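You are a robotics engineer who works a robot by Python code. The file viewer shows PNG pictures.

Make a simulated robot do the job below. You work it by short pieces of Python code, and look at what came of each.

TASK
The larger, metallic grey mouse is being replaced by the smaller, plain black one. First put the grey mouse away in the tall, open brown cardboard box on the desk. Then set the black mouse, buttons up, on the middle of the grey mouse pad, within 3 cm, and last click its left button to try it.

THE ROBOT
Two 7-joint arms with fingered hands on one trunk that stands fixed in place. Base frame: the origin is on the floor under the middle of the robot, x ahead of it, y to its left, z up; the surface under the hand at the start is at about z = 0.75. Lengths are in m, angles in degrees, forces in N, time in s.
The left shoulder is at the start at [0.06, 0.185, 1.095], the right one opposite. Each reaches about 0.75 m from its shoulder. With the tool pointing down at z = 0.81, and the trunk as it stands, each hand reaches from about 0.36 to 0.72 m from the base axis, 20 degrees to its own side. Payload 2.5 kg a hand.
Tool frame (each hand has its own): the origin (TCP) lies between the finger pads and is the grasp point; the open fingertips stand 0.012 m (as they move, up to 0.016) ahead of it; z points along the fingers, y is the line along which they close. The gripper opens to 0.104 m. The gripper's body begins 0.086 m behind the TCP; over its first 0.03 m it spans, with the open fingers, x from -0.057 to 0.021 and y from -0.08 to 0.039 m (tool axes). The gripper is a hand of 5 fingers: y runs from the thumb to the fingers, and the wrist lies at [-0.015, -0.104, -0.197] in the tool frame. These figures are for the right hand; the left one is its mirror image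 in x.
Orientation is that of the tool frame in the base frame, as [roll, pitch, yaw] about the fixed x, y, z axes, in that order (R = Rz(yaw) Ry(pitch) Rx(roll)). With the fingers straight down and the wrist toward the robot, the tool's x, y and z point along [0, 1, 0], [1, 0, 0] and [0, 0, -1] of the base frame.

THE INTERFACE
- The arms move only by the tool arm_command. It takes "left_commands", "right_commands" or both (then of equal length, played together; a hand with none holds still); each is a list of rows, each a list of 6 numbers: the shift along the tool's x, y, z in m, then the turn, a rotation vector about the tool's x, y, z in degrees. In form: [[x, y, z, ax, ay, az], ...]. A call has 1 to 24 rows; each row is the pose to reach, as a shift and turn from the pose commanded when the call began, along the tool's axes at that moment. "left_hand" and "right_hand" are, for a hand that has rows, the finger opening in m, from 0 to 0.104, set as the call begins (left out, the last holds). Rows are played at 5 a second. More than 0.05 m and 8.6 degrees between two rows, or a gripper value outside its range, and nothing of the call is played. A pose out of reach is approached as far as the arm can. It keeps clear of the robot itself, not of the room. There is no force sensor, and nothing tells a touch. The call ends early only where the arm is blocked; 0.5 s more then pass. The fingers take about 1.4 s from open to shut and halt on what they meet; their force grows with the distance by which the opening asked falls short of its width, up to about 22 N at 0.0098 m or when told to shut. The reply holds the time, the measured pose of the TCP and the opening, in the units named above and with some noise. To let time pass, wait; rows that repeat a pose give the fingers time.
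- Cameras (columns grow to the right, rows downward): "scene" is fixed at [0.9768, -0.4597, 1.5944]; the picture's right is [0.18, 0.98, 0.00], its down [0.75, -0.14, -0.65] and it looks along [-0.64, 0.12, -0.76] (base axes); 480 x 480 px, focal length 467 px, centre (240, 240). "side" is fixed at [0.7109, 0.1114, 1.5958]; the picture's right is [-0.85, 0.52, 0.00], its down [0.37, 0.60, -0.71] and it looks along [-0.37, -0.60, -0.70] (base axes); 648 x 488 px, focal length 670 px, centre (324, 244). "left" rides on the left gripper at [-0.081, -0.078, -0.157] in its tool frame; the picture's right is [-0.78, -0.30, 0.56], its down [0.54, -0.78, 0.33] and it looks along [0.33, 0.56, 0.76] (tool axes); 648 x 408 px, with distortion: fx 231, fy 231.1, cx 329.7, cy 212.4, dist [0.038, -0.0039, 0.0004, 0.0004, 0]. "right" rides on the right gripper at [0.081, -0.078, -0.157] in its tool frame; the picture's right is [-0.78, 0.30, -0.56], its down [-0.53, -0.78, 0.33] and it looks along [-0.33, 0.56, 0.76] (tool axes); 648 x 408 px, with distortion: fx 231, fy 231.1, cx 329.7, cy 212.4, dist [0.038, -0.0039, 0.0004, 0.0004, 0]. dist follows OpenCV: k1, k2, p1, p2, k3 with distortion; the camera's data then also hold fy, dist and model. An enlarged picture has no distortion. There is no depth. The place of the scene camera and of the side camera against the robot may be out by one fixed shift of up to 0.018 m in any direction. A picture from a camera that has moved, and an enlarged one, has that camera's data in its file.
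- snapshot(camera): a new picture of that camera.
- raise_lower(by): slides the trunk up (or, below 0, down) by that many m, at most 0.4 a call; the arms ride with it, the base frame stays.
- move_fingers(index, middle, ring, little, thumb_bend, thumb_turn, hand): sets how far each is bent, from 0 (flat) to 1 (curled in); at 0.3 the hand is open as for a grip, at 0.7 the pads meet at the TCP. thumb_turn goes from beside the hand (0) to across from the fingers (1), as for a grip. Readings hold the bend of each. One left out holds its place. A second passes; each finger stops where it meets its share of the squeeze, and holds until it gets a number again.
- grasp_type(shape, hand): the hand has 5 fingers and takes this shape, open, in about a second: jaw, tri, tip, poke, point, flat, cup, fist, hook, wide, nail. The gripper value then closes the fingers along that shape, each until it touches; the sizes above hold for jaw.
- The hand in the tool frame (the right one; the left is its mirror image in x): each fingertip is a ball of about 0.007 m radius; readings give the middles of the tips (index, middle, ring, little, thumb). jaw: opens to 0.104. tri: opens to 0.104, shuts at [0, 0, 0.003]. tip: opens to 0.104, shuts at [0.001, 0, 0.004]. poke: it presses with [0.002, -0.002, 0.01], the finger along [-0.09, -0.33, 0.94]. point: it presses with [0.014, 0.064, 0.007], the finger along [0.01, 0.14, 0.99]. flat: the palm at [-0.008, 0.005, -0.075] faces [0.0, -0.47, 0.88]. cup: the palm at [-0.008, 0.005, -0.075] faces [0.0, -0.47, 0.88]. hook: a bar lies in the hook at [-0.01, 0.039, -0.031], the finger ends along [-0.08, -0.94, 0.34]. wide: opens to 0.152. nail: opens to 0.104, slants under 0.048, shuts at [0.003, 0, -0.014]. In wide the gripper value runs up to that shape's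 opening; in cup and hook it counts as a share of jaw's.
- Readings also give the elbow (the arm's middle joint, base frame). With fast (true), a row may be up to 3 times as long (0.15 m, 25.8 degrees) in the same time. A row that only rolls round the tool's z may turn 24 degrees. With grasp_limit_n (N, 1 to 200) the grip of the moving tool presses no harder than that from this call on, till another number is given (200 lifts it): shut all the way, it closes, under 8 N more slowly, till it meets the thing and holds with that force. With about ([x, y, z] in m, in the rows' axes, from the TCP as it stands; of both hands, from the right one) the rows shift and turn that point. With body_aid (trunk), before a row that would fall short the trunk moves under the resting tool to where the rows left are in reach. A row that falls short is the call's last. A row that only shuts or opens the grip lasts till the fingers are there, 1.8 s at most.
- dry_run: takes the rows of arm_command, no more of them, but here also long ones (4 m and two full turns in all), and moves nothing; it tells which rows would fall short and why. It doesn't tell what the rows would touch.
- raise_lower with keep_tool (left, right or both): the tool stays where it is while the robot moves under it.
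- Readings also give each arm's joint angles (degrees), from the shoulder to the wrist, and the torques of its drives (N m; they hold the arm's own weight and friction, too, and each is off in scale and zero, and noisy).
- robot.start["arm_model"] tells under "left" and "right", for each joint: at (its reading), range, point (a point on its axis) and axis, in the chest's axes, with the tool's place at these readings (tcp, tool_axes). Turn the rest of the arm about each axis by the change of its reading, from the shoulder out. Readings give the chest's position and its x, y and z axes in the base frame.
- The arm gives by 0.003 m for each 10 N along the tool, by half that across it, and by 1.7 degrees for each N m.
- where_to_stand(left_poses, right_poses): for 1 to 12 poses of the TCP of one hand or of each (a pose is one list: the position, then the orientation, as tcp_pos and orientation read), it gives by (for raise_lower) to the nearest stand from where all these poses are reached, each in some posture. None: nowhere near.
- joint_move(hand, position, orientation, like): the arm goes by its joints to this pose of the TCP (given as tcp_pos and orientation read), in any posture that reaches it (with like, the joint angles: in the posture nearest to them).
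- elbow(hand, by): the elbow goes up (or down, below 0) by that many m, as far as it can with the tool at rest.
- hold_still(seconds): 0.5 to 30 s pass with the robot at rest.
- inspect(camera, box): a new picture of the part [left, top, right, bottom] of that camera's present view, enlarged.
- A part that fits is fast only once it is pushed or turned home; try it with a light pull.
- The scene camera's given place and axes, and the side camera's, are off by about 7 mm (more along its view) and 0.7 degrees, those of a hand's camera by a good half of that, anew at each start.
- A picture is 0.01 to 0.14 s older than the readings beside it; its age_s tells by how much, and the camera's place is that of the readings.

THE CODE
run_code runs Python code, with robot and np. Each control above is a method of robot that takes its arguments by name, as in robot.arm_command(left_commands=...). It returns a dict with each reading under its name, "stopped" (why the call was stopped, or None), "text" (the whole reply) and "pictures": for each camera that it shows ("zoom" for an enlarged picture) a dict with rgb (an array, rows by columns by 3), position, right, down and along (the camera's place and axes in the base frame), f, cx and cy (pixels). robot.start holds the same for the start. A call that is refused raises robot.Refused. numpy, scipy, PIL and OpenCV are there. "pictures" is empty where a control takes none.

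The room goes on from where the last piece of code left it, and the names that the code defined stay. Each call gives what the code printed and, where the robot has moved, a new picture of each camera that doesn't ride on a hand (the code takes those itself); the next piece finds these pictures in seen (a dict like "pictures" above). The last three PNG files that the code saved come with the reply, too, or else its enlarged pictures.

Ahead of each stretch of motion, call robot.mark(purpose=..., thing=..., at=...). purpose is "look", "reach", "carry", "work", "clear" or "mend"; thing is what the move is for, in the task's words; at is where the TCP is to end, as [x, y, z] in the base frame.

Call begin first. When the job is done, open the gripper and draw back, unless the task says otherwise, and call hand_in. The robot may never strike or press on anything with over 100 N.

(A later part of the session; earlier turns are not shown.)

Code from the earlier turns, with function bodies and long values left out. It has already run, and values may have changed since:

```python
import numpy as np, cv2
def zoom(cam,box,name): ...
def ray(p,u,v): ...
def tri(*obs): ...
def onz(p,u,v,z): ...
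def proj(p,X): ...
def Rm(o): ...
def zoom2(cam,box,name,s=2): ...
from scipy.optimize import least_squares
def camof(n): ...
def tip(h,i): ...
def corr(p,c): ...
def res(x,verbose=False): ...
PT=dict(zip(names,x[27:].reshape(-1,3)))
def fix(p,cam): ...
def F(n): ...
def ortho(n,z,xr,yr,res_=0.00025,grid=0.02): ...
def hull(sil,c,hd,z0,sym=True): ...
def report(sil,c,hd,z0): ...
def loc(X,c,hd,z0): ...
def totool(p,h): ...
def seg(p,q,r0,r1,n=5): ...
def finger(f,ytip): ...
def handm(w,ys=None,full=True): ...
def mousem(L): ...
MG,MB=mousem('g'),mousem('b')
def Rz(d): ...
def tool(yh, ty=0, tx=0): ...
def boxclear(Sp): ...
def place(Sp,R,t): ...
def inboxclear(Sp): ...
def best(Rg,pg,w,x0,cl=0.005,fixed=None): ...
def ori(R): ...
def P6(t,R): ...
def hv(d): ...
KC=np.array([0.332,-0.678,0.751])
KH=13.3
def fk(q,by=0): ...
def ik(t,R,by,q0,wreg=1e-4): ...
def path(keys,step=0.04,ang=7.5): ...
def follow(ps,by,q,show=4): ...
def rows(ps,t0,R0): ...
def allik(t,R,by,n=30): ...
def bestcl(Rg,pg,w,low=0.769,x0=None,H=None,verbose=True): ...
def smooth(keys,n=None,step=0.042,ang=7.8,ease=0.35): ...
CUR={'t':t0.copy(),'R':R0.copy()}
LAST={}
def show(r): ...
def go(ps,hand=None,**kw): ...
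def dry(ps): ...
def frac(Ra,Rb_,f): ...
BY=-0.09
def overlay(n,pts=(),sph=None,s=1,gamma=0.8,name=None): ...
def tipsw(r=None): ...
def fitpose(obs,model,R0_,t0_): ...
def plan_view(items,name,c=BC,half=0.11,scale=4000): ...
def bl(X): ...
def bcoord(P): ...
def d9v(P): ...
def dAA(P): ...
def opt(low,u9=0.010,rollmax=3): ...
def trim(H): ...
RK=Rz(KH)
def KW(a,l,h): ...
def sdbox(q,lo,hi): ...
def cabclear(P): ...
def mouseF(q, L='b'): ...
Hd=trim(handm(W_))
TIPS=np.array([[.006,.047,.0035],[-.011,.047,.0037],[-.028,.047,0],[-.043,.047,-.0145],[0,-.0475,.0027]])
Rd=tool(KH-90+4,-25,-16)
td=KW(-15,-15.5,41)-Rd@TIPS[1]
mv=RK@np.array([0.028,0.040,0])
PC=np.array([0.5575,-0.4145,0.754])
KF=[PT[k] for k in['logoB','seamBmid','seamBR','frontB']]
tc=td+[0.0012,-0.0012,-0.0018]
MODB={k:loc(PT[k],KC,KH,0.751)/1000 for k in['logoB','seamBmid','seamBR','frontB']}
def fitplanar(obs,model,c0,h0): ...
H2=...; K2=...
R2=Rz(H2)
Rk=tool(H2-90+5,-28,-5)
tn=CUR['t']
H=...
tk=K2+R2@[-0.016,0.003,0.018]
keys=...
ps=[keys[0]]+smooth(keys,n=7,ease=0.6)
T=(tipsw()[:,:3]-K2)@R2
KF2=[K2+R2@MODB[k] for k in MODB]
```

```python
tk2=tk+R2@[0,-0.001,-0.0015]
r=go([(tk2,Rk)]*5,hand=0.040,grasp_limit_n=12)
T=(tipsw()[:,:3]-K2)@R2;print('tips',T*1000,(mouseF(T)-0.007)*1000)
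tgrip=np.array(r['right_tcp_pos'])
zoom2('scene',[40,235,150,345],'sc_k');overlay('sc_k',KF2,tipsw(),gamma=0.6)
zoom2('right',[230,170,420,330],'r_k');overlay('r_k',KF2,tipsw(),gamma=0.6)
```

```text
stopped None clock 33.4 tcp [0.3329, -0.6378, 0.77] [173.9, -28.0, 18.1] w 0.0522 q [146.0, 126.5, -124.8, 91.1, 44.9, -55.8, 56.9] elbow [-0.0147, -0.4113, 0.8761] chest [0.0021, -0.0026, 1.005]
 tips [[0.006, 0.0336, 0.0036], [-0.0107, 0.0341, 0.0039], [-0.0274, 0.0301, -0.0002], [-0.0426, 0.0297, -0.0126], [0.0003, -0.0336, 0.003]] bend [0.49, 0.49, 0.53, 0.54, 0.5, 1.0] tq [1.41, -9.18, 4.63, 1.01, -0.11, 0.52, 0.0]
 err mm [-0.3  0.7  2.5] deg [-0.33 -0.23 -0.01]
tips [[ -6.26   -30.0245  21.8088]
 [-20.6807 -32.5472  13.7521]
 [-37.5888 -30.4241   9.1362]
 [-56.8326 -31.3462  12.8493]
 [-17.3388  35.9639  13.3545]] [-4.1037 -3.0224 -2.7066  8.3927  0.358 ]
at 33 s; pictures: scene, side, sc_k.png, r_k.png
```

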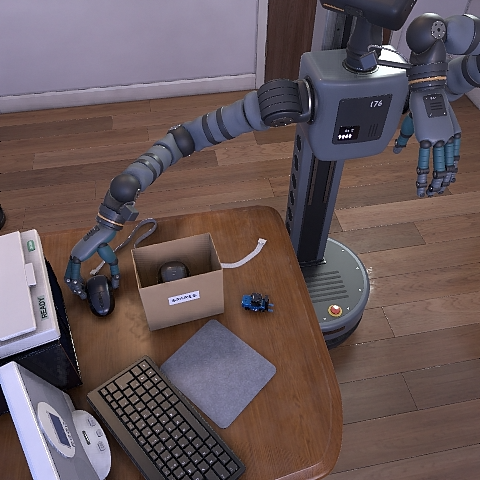

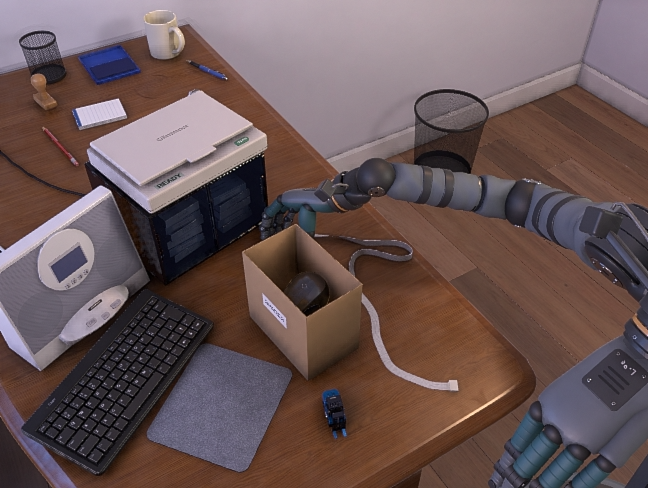

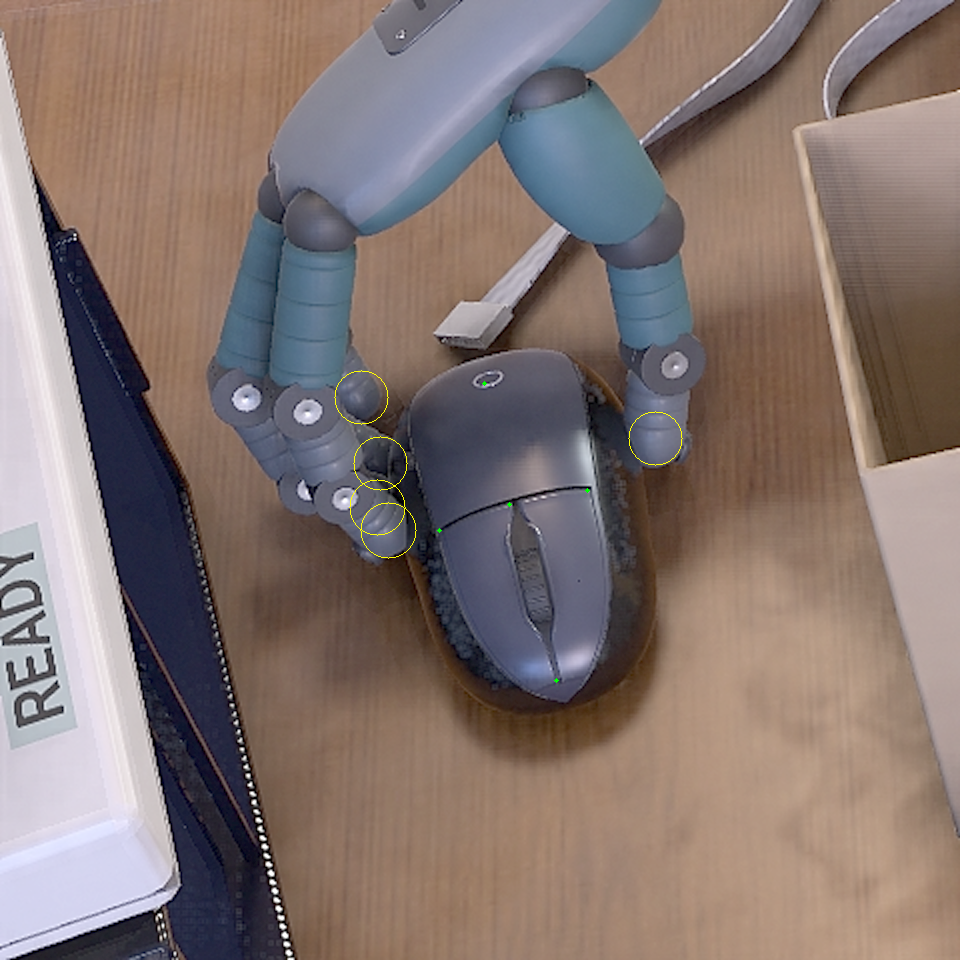

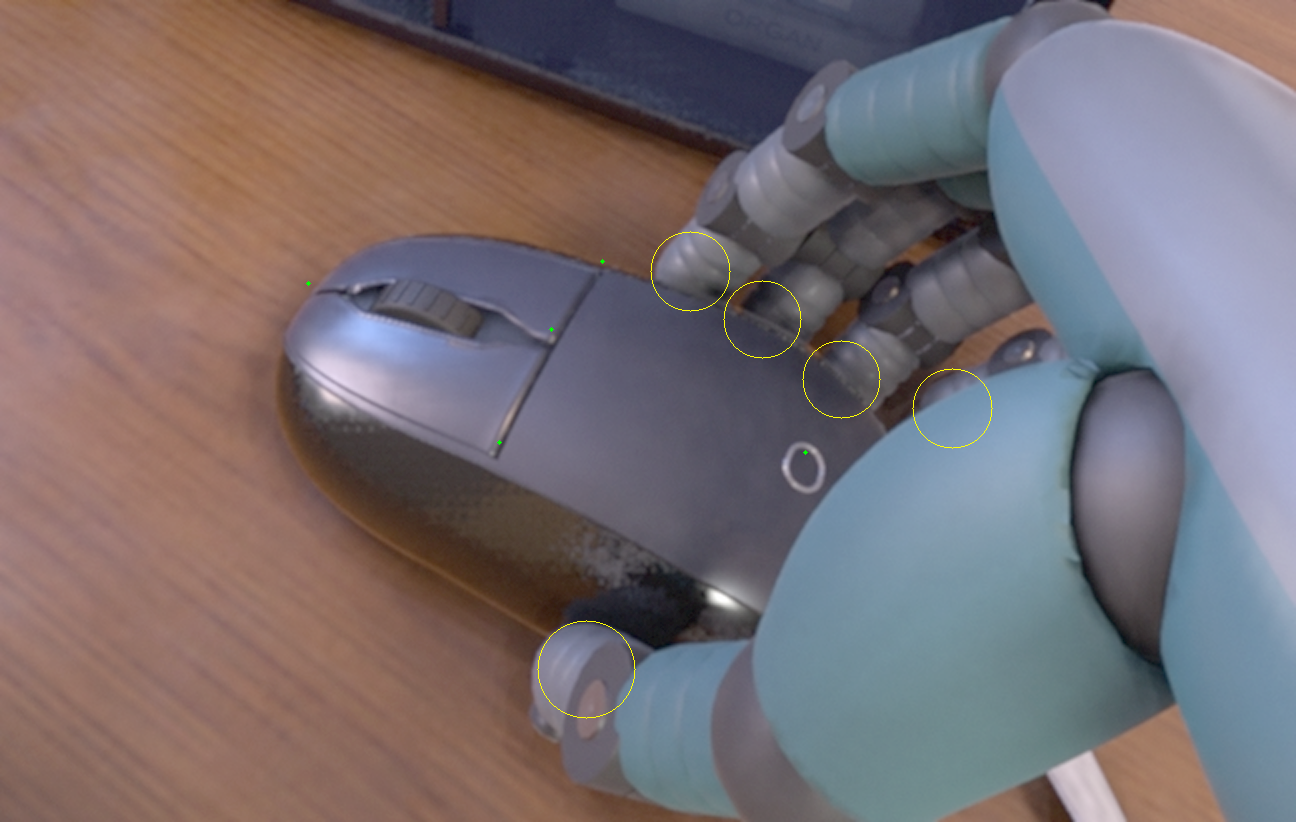

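```python
r=LAST['r'];Rt=Rm(r['right_orientation']);tt=np.array(r['right_tcp_pos'])
K3=K2+R2@[-0.0003,0.0008,0];Rbl=R2.T@Rt;pbl=R2.T@(tt-K3);print(pbl)
MBt=np.hstack([(MB-pbl)@Rbl,np.zeros((len(MB),1))]);Hk=trim(handm(0.054));ALL=np.vstack([Hk,MBt])
HP=-47;Rp=Rz(HP)@Rbl;tp=PC+Rz(HP)@pbl;print(tp)
keys=[(CUR['t'],CUR['R']),(CUR['t']+R2@[0,0.008,0.075],Rk),(np.array([0.35,-0.585,0.935]),frac(Rk,Rp,0.12)),(np.array([0.44,-0.495,0.968]),frac(Rk,Rp,0.45)),(np.array([0.53,-0.42,0.925]),frac(Rk,Rp,0.85)),(tp+[0,0,0.075],Rp),(tp+[0,0,0.022],Rp)]
ps=smooth(keys,step=0.036,ease=0.55)
print([(round(float(boxclear(place(ALL,R,t))[0].min()),3),round(float(cabclear(place(ALL,R,t)).min()),3)) for t,R in ps])
dry(ps+[(tp,Rp)])
q=follow(ps,BY,np.array(LAST['r']['right_joint angles']),3)
```

```text
[-0.0158  0.0019  0.019 ]
[ 0.5481 -0.4016  0.773 ]
rows 21 max step 0.038 6.5
[(0.05, 0.013), (0.054, 0.015), (0.051, 0.018), (0.048, 0.023), (0.039, 0.028), (0.024, 0.039), (0.017, 0.055), (0.022, 0.073), (0.034, 0.094), (0.043, 0.117), (0.047, 0.138), (0.045, 0.151), (0.038, 0.165), (0.034, 0.181), (0.035, 0.193), (0.035, 0.202), (0.034, 0.213), (0.037, 0.216), (0.037, 0.216), (0.037, 0.216), (0.037, 0.216)]
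every row is in reach
right fingertips at the last pose, as now bent (base frame): [[0.53, -0.432, 0.776], [0.518, -0.422, 0.768], [0.509, -0.409, 0.763], [0.494, -0.395, 0.766], [0.571, -0.378, 0.767]]
0 [ 0.3325 -0.6381  0.7823] [ 146.  125. -123.   91.   46.  -58.   56.] err 0.000 elbow [-0.0098 -0.4162  0.881 ]
3 [ 0.3318 -0.63    0.8456] [ 145.  121. -114.   95.   49.  -69.   57.] err 0.000 elbow [-0.0035 -0.4265  0.8984]
6 [ 0.3465 -0.5921  0.9283] [ 146.  111. -109.  103.   47.  -87.   71.] err 0.000 elbow [ 0.0217 -0.4442  0.9343]
9 [ 0.4058 -0.5255  0.9634] [ 142.   89. -117.  106.   48. -100.  105.] err 0.000 elbow [ 0.0803 -0.4554  1.0146]
12 [ 0.4882 -0.4546  0.9559] [ 125.   57. -117.   88.   59. -107.  137.] err 0.000 elbow [ 0.1986 -0.4023  1.0892]
15 [ 0.539  -0.4111  0.9036] [ 109.   35. -115.   60.   65. -109.  151.] err 0.000 elbow [ 0.2828 -0.3251  1.0707]
18 [ 0.5481 -0.4016  0.8277] [  98.   29. -115.   50.   66. -104.  157.] err 0.000 elbow [ 0.3048 -0.2998  1.0285]
20 [ 0.5481 -0.4016  0.795 ] [  94.   28. -115.   49.   66. -101.  159.] err 0.000 elbow [ 0.307  -0.2974  1.0117]
at 33 s; pictures: scene, side
```

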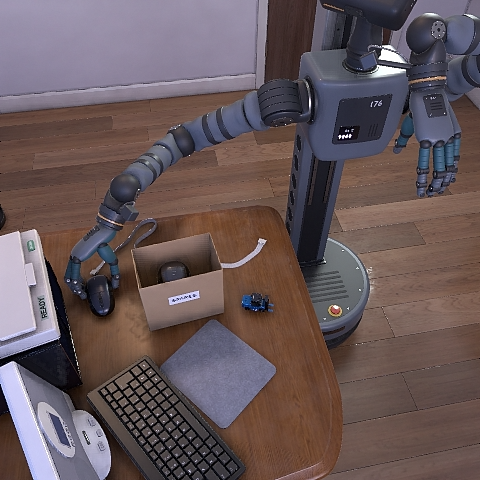

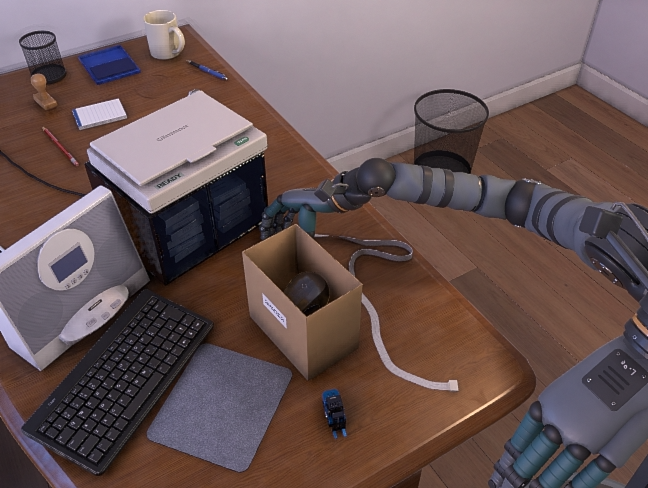

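```python
keys[2]=(np.array([0.346,-0.595,0.94]),frac(Rk,Rp,0.12))
ps=smooth(keys,n=23,ease=0.65)
print(min(boxclear(place(ALL,R,t))[0].min() for t,R in ps))
d=robot.dry_run(right_commands=rows(ps+[(tp,Rp)],CUR['t'],CUR['R']))['text'];print(d)
if d.startswith('every row'):
    robot.mark(purpose='carry',thing='black mouse',at=[float(v) for v in tp])
    r=go(ps)
    Rt=Rm(r['right_orientation']);tt=np.array(r['right_tcp_pos'])
    feat=[tt+Rt@(Rbl.T@(MODB[k]-pbl)) for k in MODB]
    zoom2('scene',[155,305,285,435],'sc_p');overlay('sc_p',feat+[PC],tipsw(),gamma=0.6)
    zoom2('right',[230,170,420,330],'r_p');overlay('r_p',feat,tipsw(),gamma=0.6)
    zoom2('side',[135,330,305,480],'sd_p');overlay('sd_p',feat,tipsw(),gamma=0.6)
```

```text
rows 23 max step 0.038 6.2
0.026656578028723933
every row is in reach
right fingertips at the last pose, as now bent (base frame): [[0.53, -0.432, 0.776], [0.518, -0.422, 0.768], [0.509, -0.409, 0.763], [0.494, -0.395, 0.766], [0.571, -0.378, 0.767]]
stopped None clock 39.0 tcp [0.5473, -0.4007, 0.7953] [174.0, -28.1, -39.1] w 0.0515 q [94.7, 29.2, -116.0, 51.4, 66.5, -101.9, 160.7] elbow [0.3078, -0.3016, 1.0177] chest [0.0041, -0.0008, 1.0043]
 tips [[0.006, 0.0336, 0.0036], [-0.0107, 0.0341, 0.0039], [-0.0284, 0.0291, -0.0001], [-0.0426, 0.0297, -0.0126], [0.0003, -0.0336, 0.003]] bend [0.5, 0.49, 0.53, 0.54, 0.52, 1.0] tq [18.75, -0.03, 3.15, -1.61, -1.23, -0.69, 0.02]
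 err mm [-0.8  0.9  0.3] deg [ 0.01 -0.13  0.1 ]
at 39 s; pictures: scene, side, sc_p.png, r_p.png, sd_p.png
```

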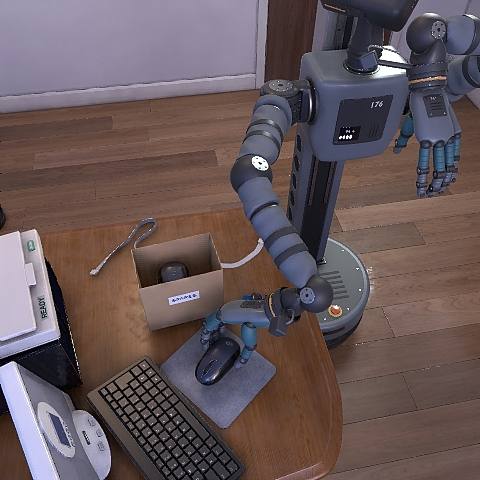

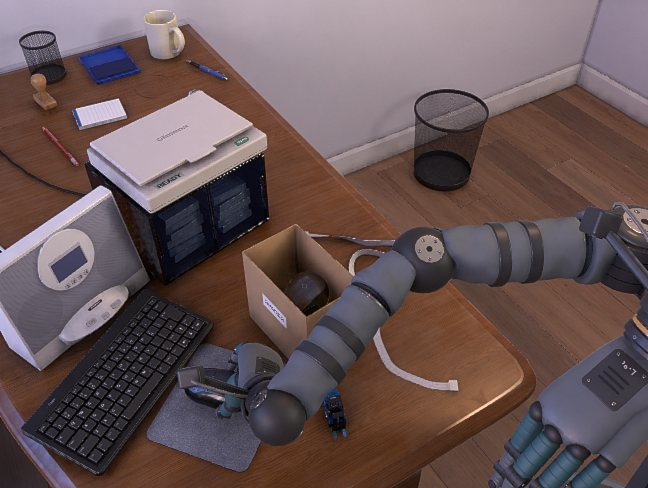

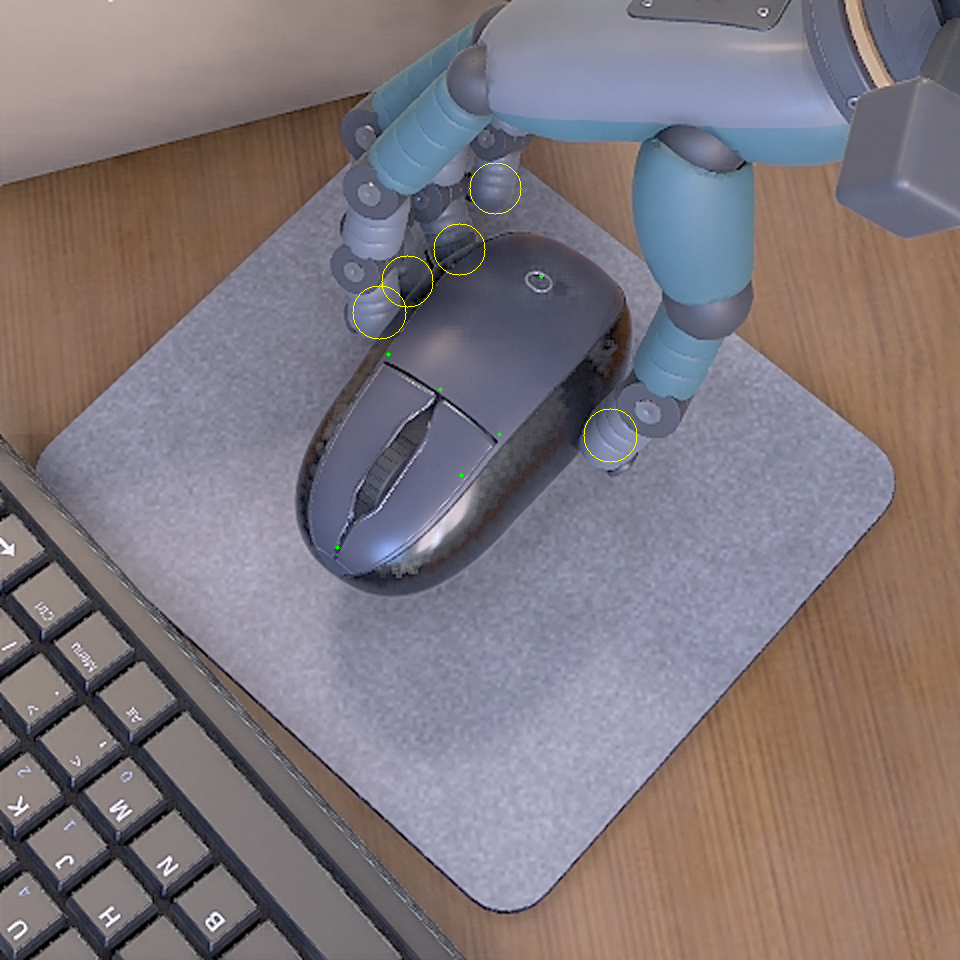

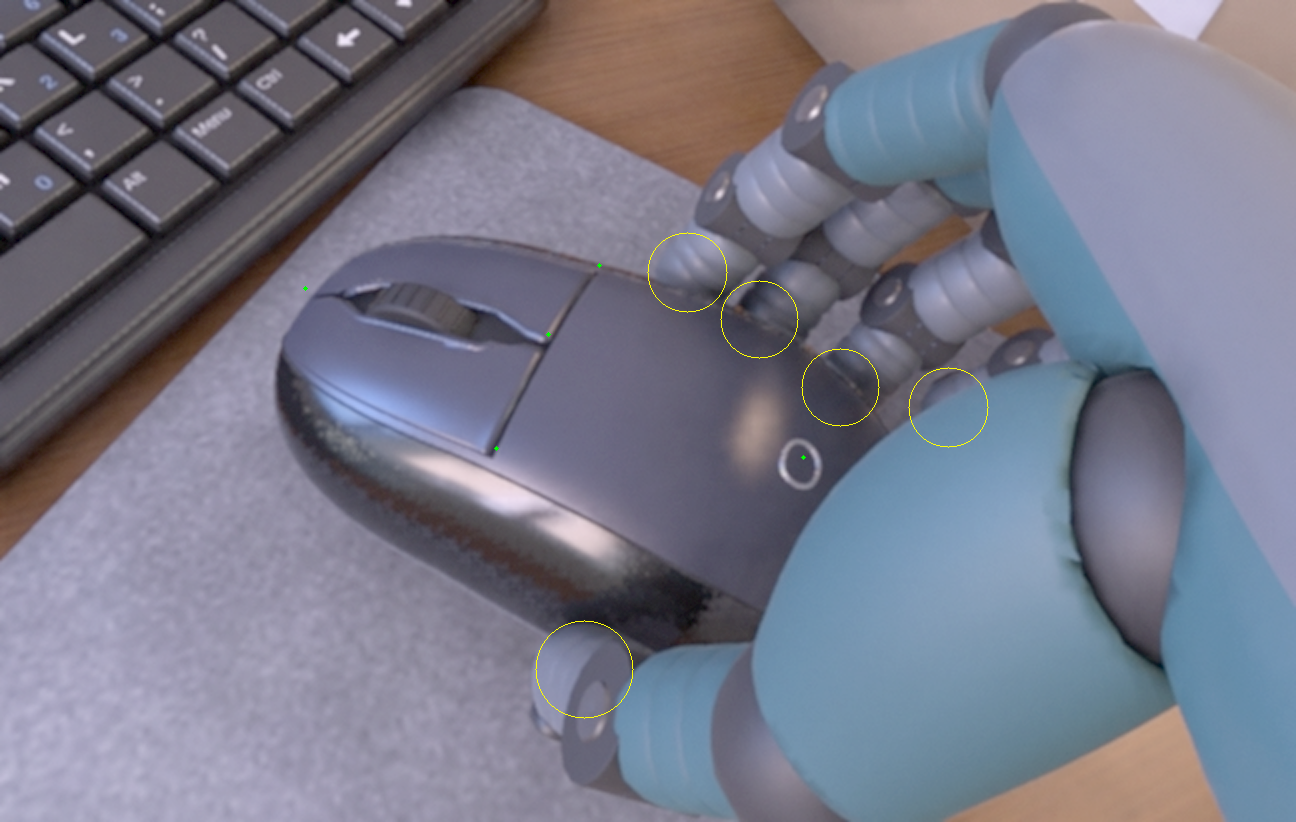

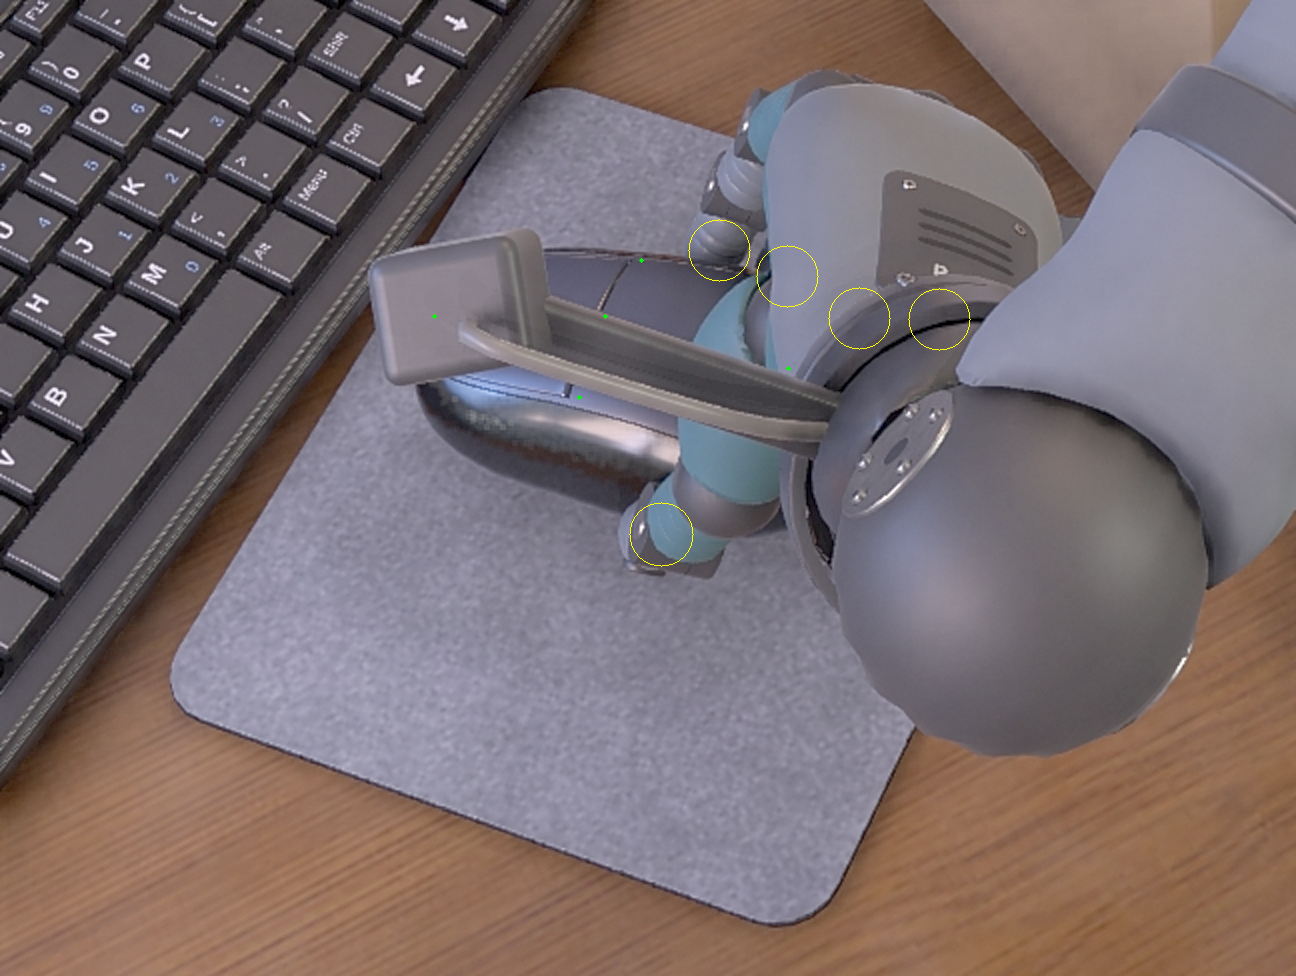

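```python
tp2=tp+[0.0,0.0,-0.0008]
r=go([(tp2+[0,0,dz],Rp) for dz in(0.014,0.007,0.0025,0)])
zoom2('right',[230,170,420,330],'r_p')
robot.mark(purpose='clear',thing='black mouse',at=[float(v) for v in tp2+[0,0,0.05]])
r=go([(tp2,Rp)],hand=0.074)
RP=Rz(HP);feat=[PC+RP@MODB[k] for k in MODB]
overlay('r_p',feat,gamma=0.6)
zoom2('scene',[165,320,265,420],'sc_p');overlay('sc_p',feat,tipsw(),gamma=0.6)
zoom2('right',[230,170,420,330],'r_p2');overlay('r_p2',feat,tipsw(),gamma=0.6)
```

```text
stopped None clock 40.4 tcp [0.5477, -0.402, 0.7733] [174.0, -28.1, -39.2] w 0.0515 q [91.7, 28.6, -115.7, 49.9, 65.7, -100.0, 161.7] elbow [0.307, -0.2988, 1.0026] chest [0.0041, -0.0008, 1.0043]
 tips [[0.006, 0.0336, 0.0036], [-0.0107, 0.0341, 0.0039], [-0.0284, 0.0291, -0.0001], [-0.0426, 0.0297, -0.0126], [0.0003, -0.0336, 0.003]] bend [0.5, 0.49, 0.53, 0.54, 0.52, 1.0] tq [17.75, 0.24, 2.82, -1.53, -1.29, -0.58, 0.01]
 err mm [-0.4 -0.4  1.1] deg [ 0.01 -0.13 -0.  ]
stopped None clock 41.9 tcp [0.5476, -0.4021, 0.7736] [174.0, -28.1, -39.2] w 0.0738 q [91.8, 28.6, -115.7, 49.9, 65.7, -100.0, 161.7] elbow [0.307, -0.2988, 1.0026] chest [0.004, -0.0007, 1.0043]
 tips [[0.0062, 0.0442, 0.0037], [-0.0116, 0.0438, 0.0049], [-0.028, 0.0441, 0.0004], [-0.0421, 0.0433, -0.0133], [0.0005, -0.0445, 0.0028]] bend [0.42, 0.42, 0.42, 0.43, 0.42, 0.99] tq [17.39, -0.58, 2.84, -1.57, -1.06, -0.58, -0.05]
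 err mm [-0.5 -0.5  1.4] deg [ 0.01 -0.13 -0.  ]
at 42 s; pictures: scene, side, r_p.png, sc_p.png, r_p2.png
```

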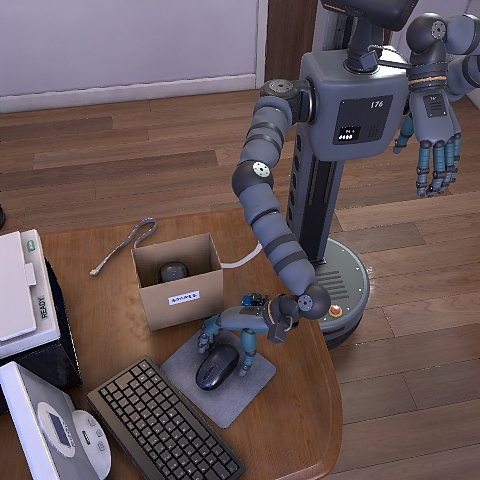

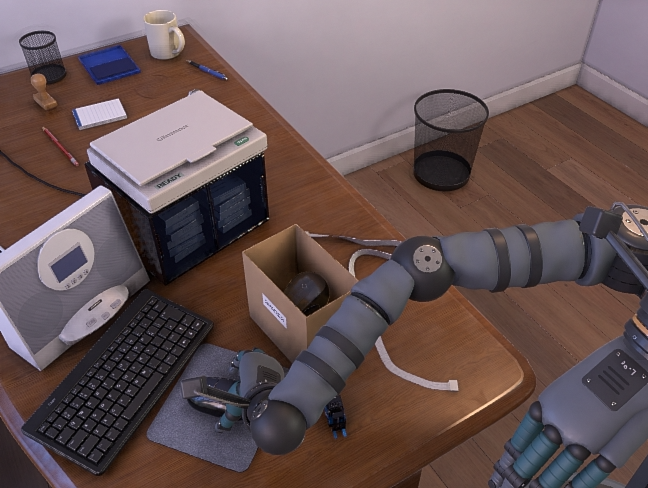

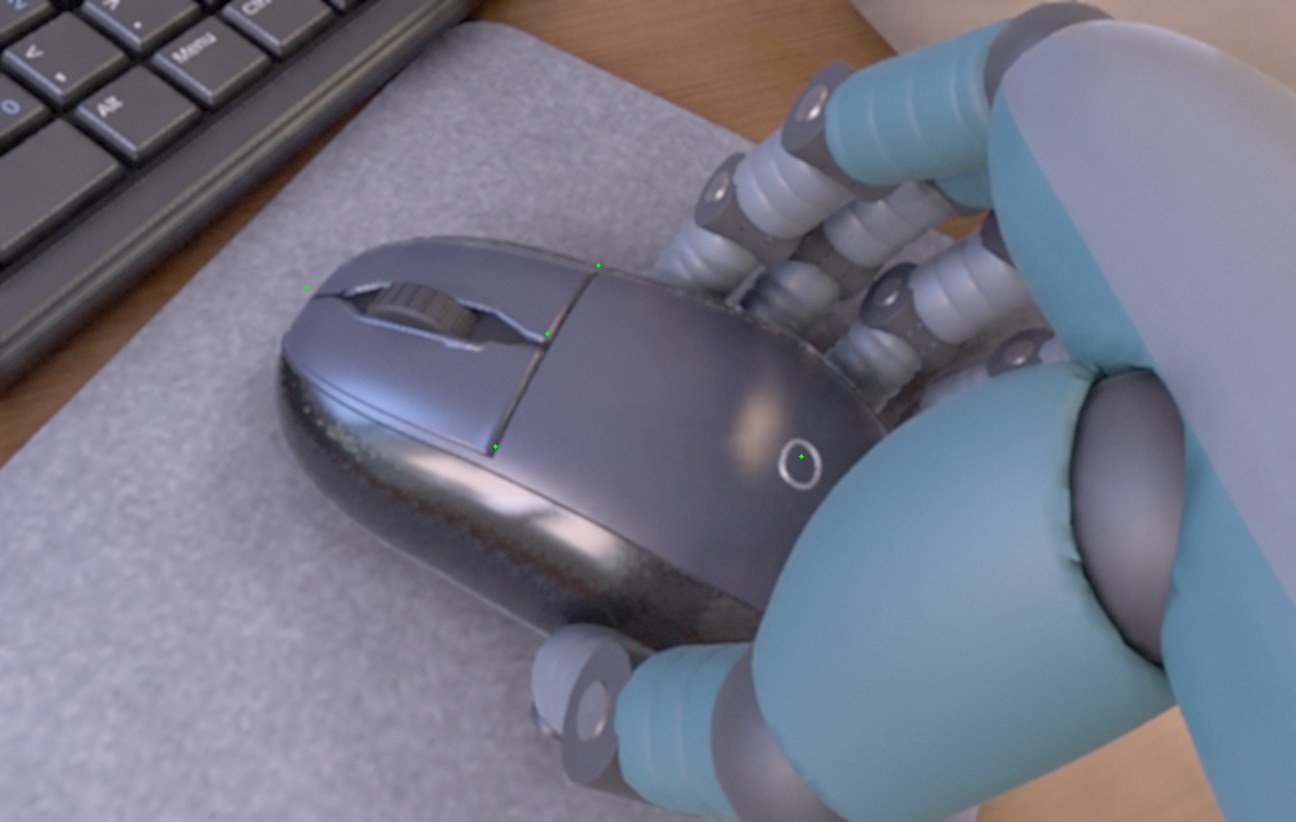

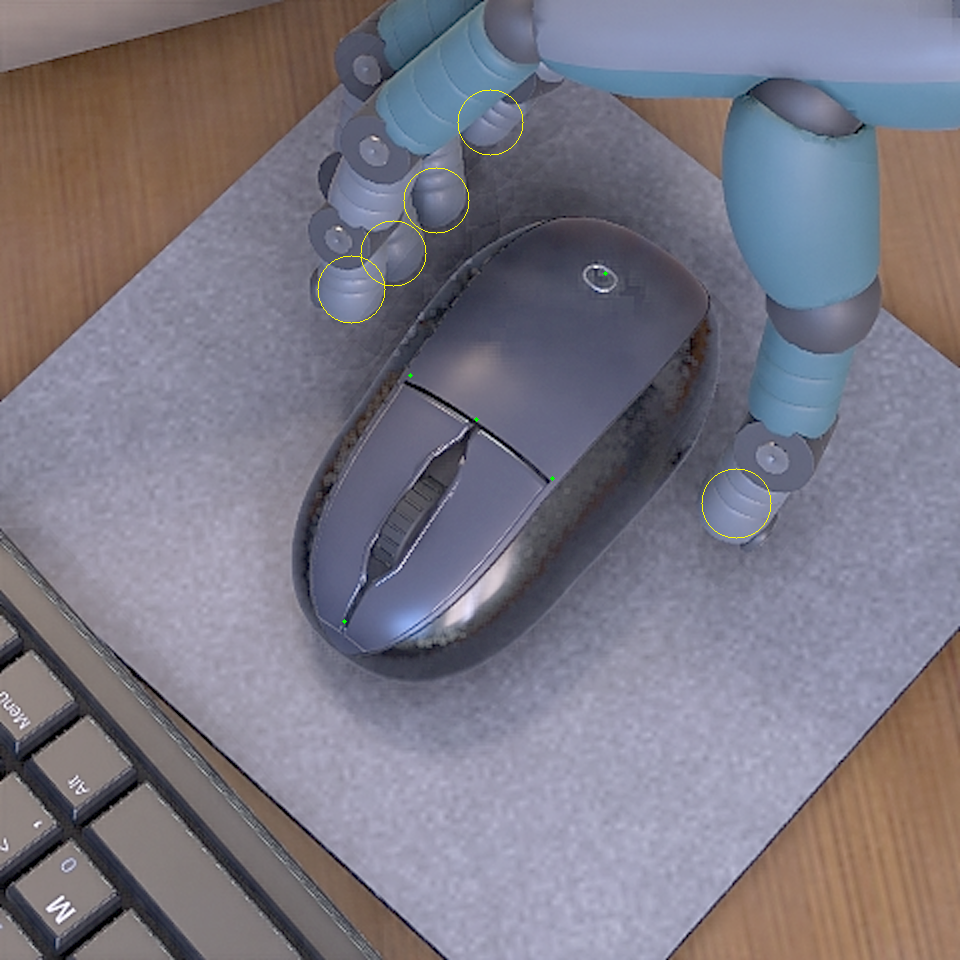

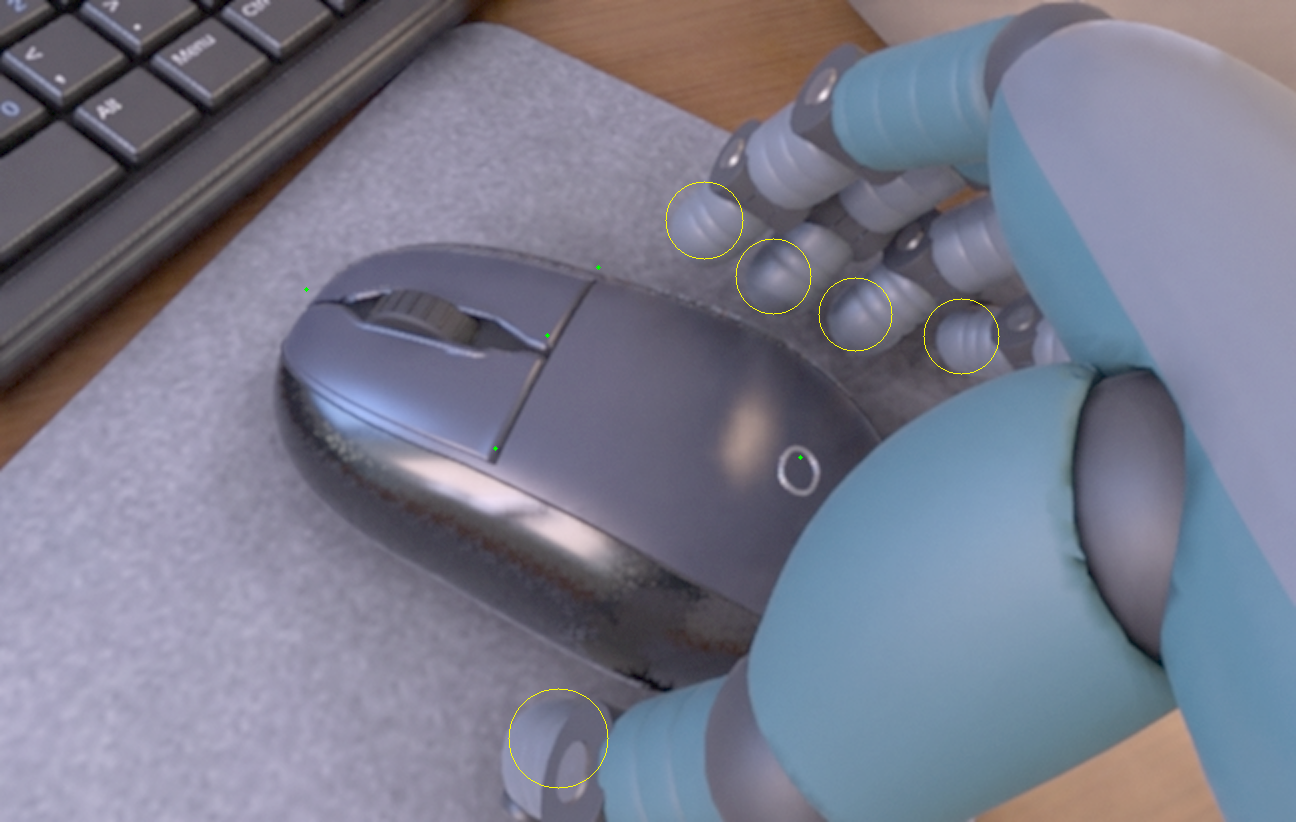

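```python
P3,H3=fitplanar([('sc_p','seamBmid',475,426,1),('sc_p','seamBR',404,382,1),('sc_p','seamBL',551,483,1),('sc_p','frontB',343,629,1),('sc_p','logoB',600,278,1)],MODB,PC,HP)
R3=Rz(H3);print(P3,H3)
Rc=tool(-82,-2,-12);POKE=np.array([0.002,-0.002,0.010])
btn=P3+R3@[0.028,0.011,0.0285]
thov=btn-Rc@POKE+[0,0,0.034]
keys=[(CUR['t'],CUR['R']),(CUR['t']+[0,0,0.034],frac(Rp,Rc,0.06)),(thov,Rc)]
ps=smooth(keys,ease=0.5)
Hj=trim(handm(0.074))
for t,R in ps:
    H=place(Hj,R,t);print('%.1f'%((mouseF((H[:,:3]-P3)@R3)-H[:,3]).min()*1000),'%.3f'%boxclear(H)[0].min(),t)
dry(ps+[(thov-[0,0,0.04],Rc),(thov+[-0.03,0.03,0.12],Rc)])
q=follow(ps,BY,np.array(LAST['r']['right_joint angles']),3)
print([boxclear(seg(*fk(q,BY)[2][[3,5]],.05,.045,12))[0].min()])
```

```text
[ 0.0012 -0.0008  0.8346] [-0.4 -0.1  0.5 -0.  -0.3  0.   0.2  0.1 -0.  -0. ]
[ 0.5587 -0.4153  0.754 ] -46.165370902885584
rows 10 max step 0.024 7.7
14.5 0.034 [ 0.5481 -0.4016  0.7957]
21.2 0.034 [ 0.5482 -0.4017  0.8083]
23.7 0.035 [ 0.5492 -0.4024  0.8132]
25.4 0.038 [ 0.5515 -0.4041  0.8177]
26.7 0.044 [ 0.5553 -0.407   0.8212]
27.0 0.051 [ 0.5605 -0.4108  0.8238]
26.6 0.060 [ 0.5666 -0.4154  0.8254]
25.8 0.069 [ 0.573  -0.4201  0.8262]
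24.9 0.079 [ 0.579  -0.4246  0.8266]
24.4 0.086 [ 0.5836 -0.4281  0.8266]
every row is in reach
right fingertips at the last pose, as now bent (base frame): [[0.565, -0.44, 0.952], [0.548, -0.443, 0.952], [0.531, -0.444, 0.955], [0.516, -0.444, 0.967], [0.547, -0.355, 0.934]]
0 [ 0.5481 -0.4016  0.7957] [  94.   29. -116.   50.   66. -101.  158.] err 0.000 elbow [ 0.306  -0.2995  1.0135]
3 [ 0.5515 -0.4041  0.8177] [  99.   32. -117.   56.   64. -100.  146.] err 0.000 elbow [ 0.2979 -0.3129  1.0314]
6 [ 0.5666 -0.4154  0.8254] [ 102.   34. -120.   56.   63.  -92.  122.] err 0.000 elbow [ 0.2908 -0.3232  1.041 ]
9 [ 0.5836 -0.4281  0.8266] [ 101.   34. -120.   50.   63.  -84.  102.] err 0.000 elbow [ 0.2919 -0.3215  1.04  ]
[np.float64(0.09062084695125283)]
at 42 s; pictures: scene, side
```

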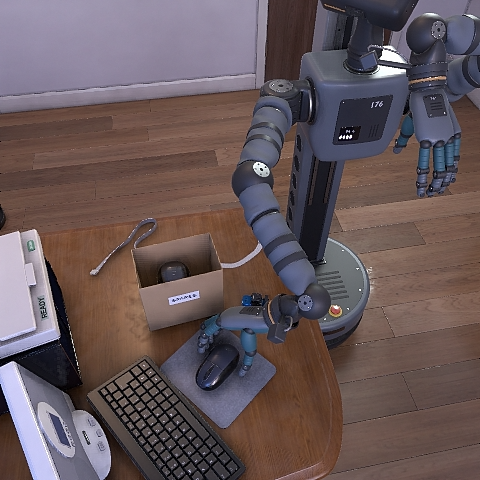

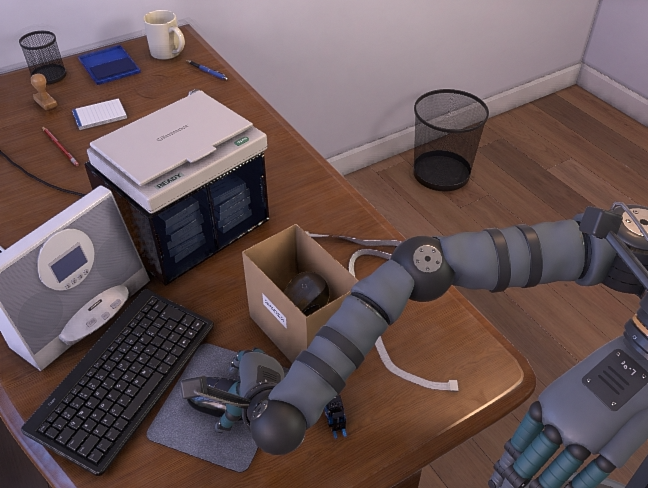

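```python
robot.mark(purpose='reach',thing="black mouse's left button",at=[float(v) for v in thov])
ps=[(CUR['t']+[0,0,0.008],CUR['R'])]+ps
r=go(ps)
r=robot.grasp_type(shape='poke',hand='right');show(r)
T=(tipsw()[:,:3]-P3)@R3;print('tips in mouse frame',T*1000)
feat=[P3+R3@MODB[k] for k in MODB]
zoom2('scene',[175,325,265,415],'sc_c');overlay('sc_c',feat+[btn],tipsw(),gamma=0.6)
zoom2('right',[220,190,400,340],'r_c');overlay('r_c',feat+[btn],tipsw(),gamma=0.6)
zoom2('side',[135,330,305,480],'sd_c');overlay('sd_c',feat+[btn],tipsw(),gamma=0.6)
```

```text
stopped None clock 44.5 tcp [0.5822, -0.4274, 0.8268] [167.6, -1.7, 8.6] w 0.0739 q [102.4, 34.9, -120.6, 52.8, 62.9, -84.2, 103.1] elbow [0.2877, -0.3266, 1.0454] chest [0.0041, -0.001, 1.0047]
 tips [[0.0062, 0.0442, 0.0037], [-0.0116, 0.0438, 0.0049], [-0.028, 0.0441, 0.0004], [-0.0421, 0.0433, -0.0133], [0.0005, -0.0445, 0.0028]] bend [0.42, 0.42, 0.42, 0.43, 0.42, 0.99] tq [17.53, -0.89, 3.31, -1.67, -1.42, -0.19, 0.05]
 err mm [-1.4  0.7  0.2] deg [-0.43  0.2   0.17]
stopped None clock 46.1 tcp [0.5819, -0.4272, 0.8269] [167.6, -1.7, 8.5] w 0.0 q [102.4, 35.0, -120.6, 53.0, 62.8, -84.3, 103.5] elbow [0.2901, -0.3245, 1.0452] chest [0.004, -0.0009, 1.0047]
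 tips [[0.0023, 0.0024, 0.0037], [-0.0089, -0.0031, -0.0423], [-0.0248, -0.007, -0.0521], [-0.0385, -0.0076, -0.0552], [0.012, -0.0004, -0.0366]] bend [0.7, 0.9, 0.93, 0.92, 1.0, 0.92] tq [18.05, -1.51, 3.3, -1.84, -1.19, -0.17, -0.04]
 err mm [-1.7  0.9  0.3] deg [-0.43  0.2   0.07]
tips in mouse frame [[ 28.6234   8.6535  69.8713]
 [  8.9578   7.2815 113.2656]
 [ -5.2079  -2.4751 121.524 ]
 [-14.1987 -12.9928 124.0152]
 [ 24.2753  22.2117 108.9006]]
at 46 s; pictures: scene, side, sc_c.png, r_c.png, sd_c.png
```

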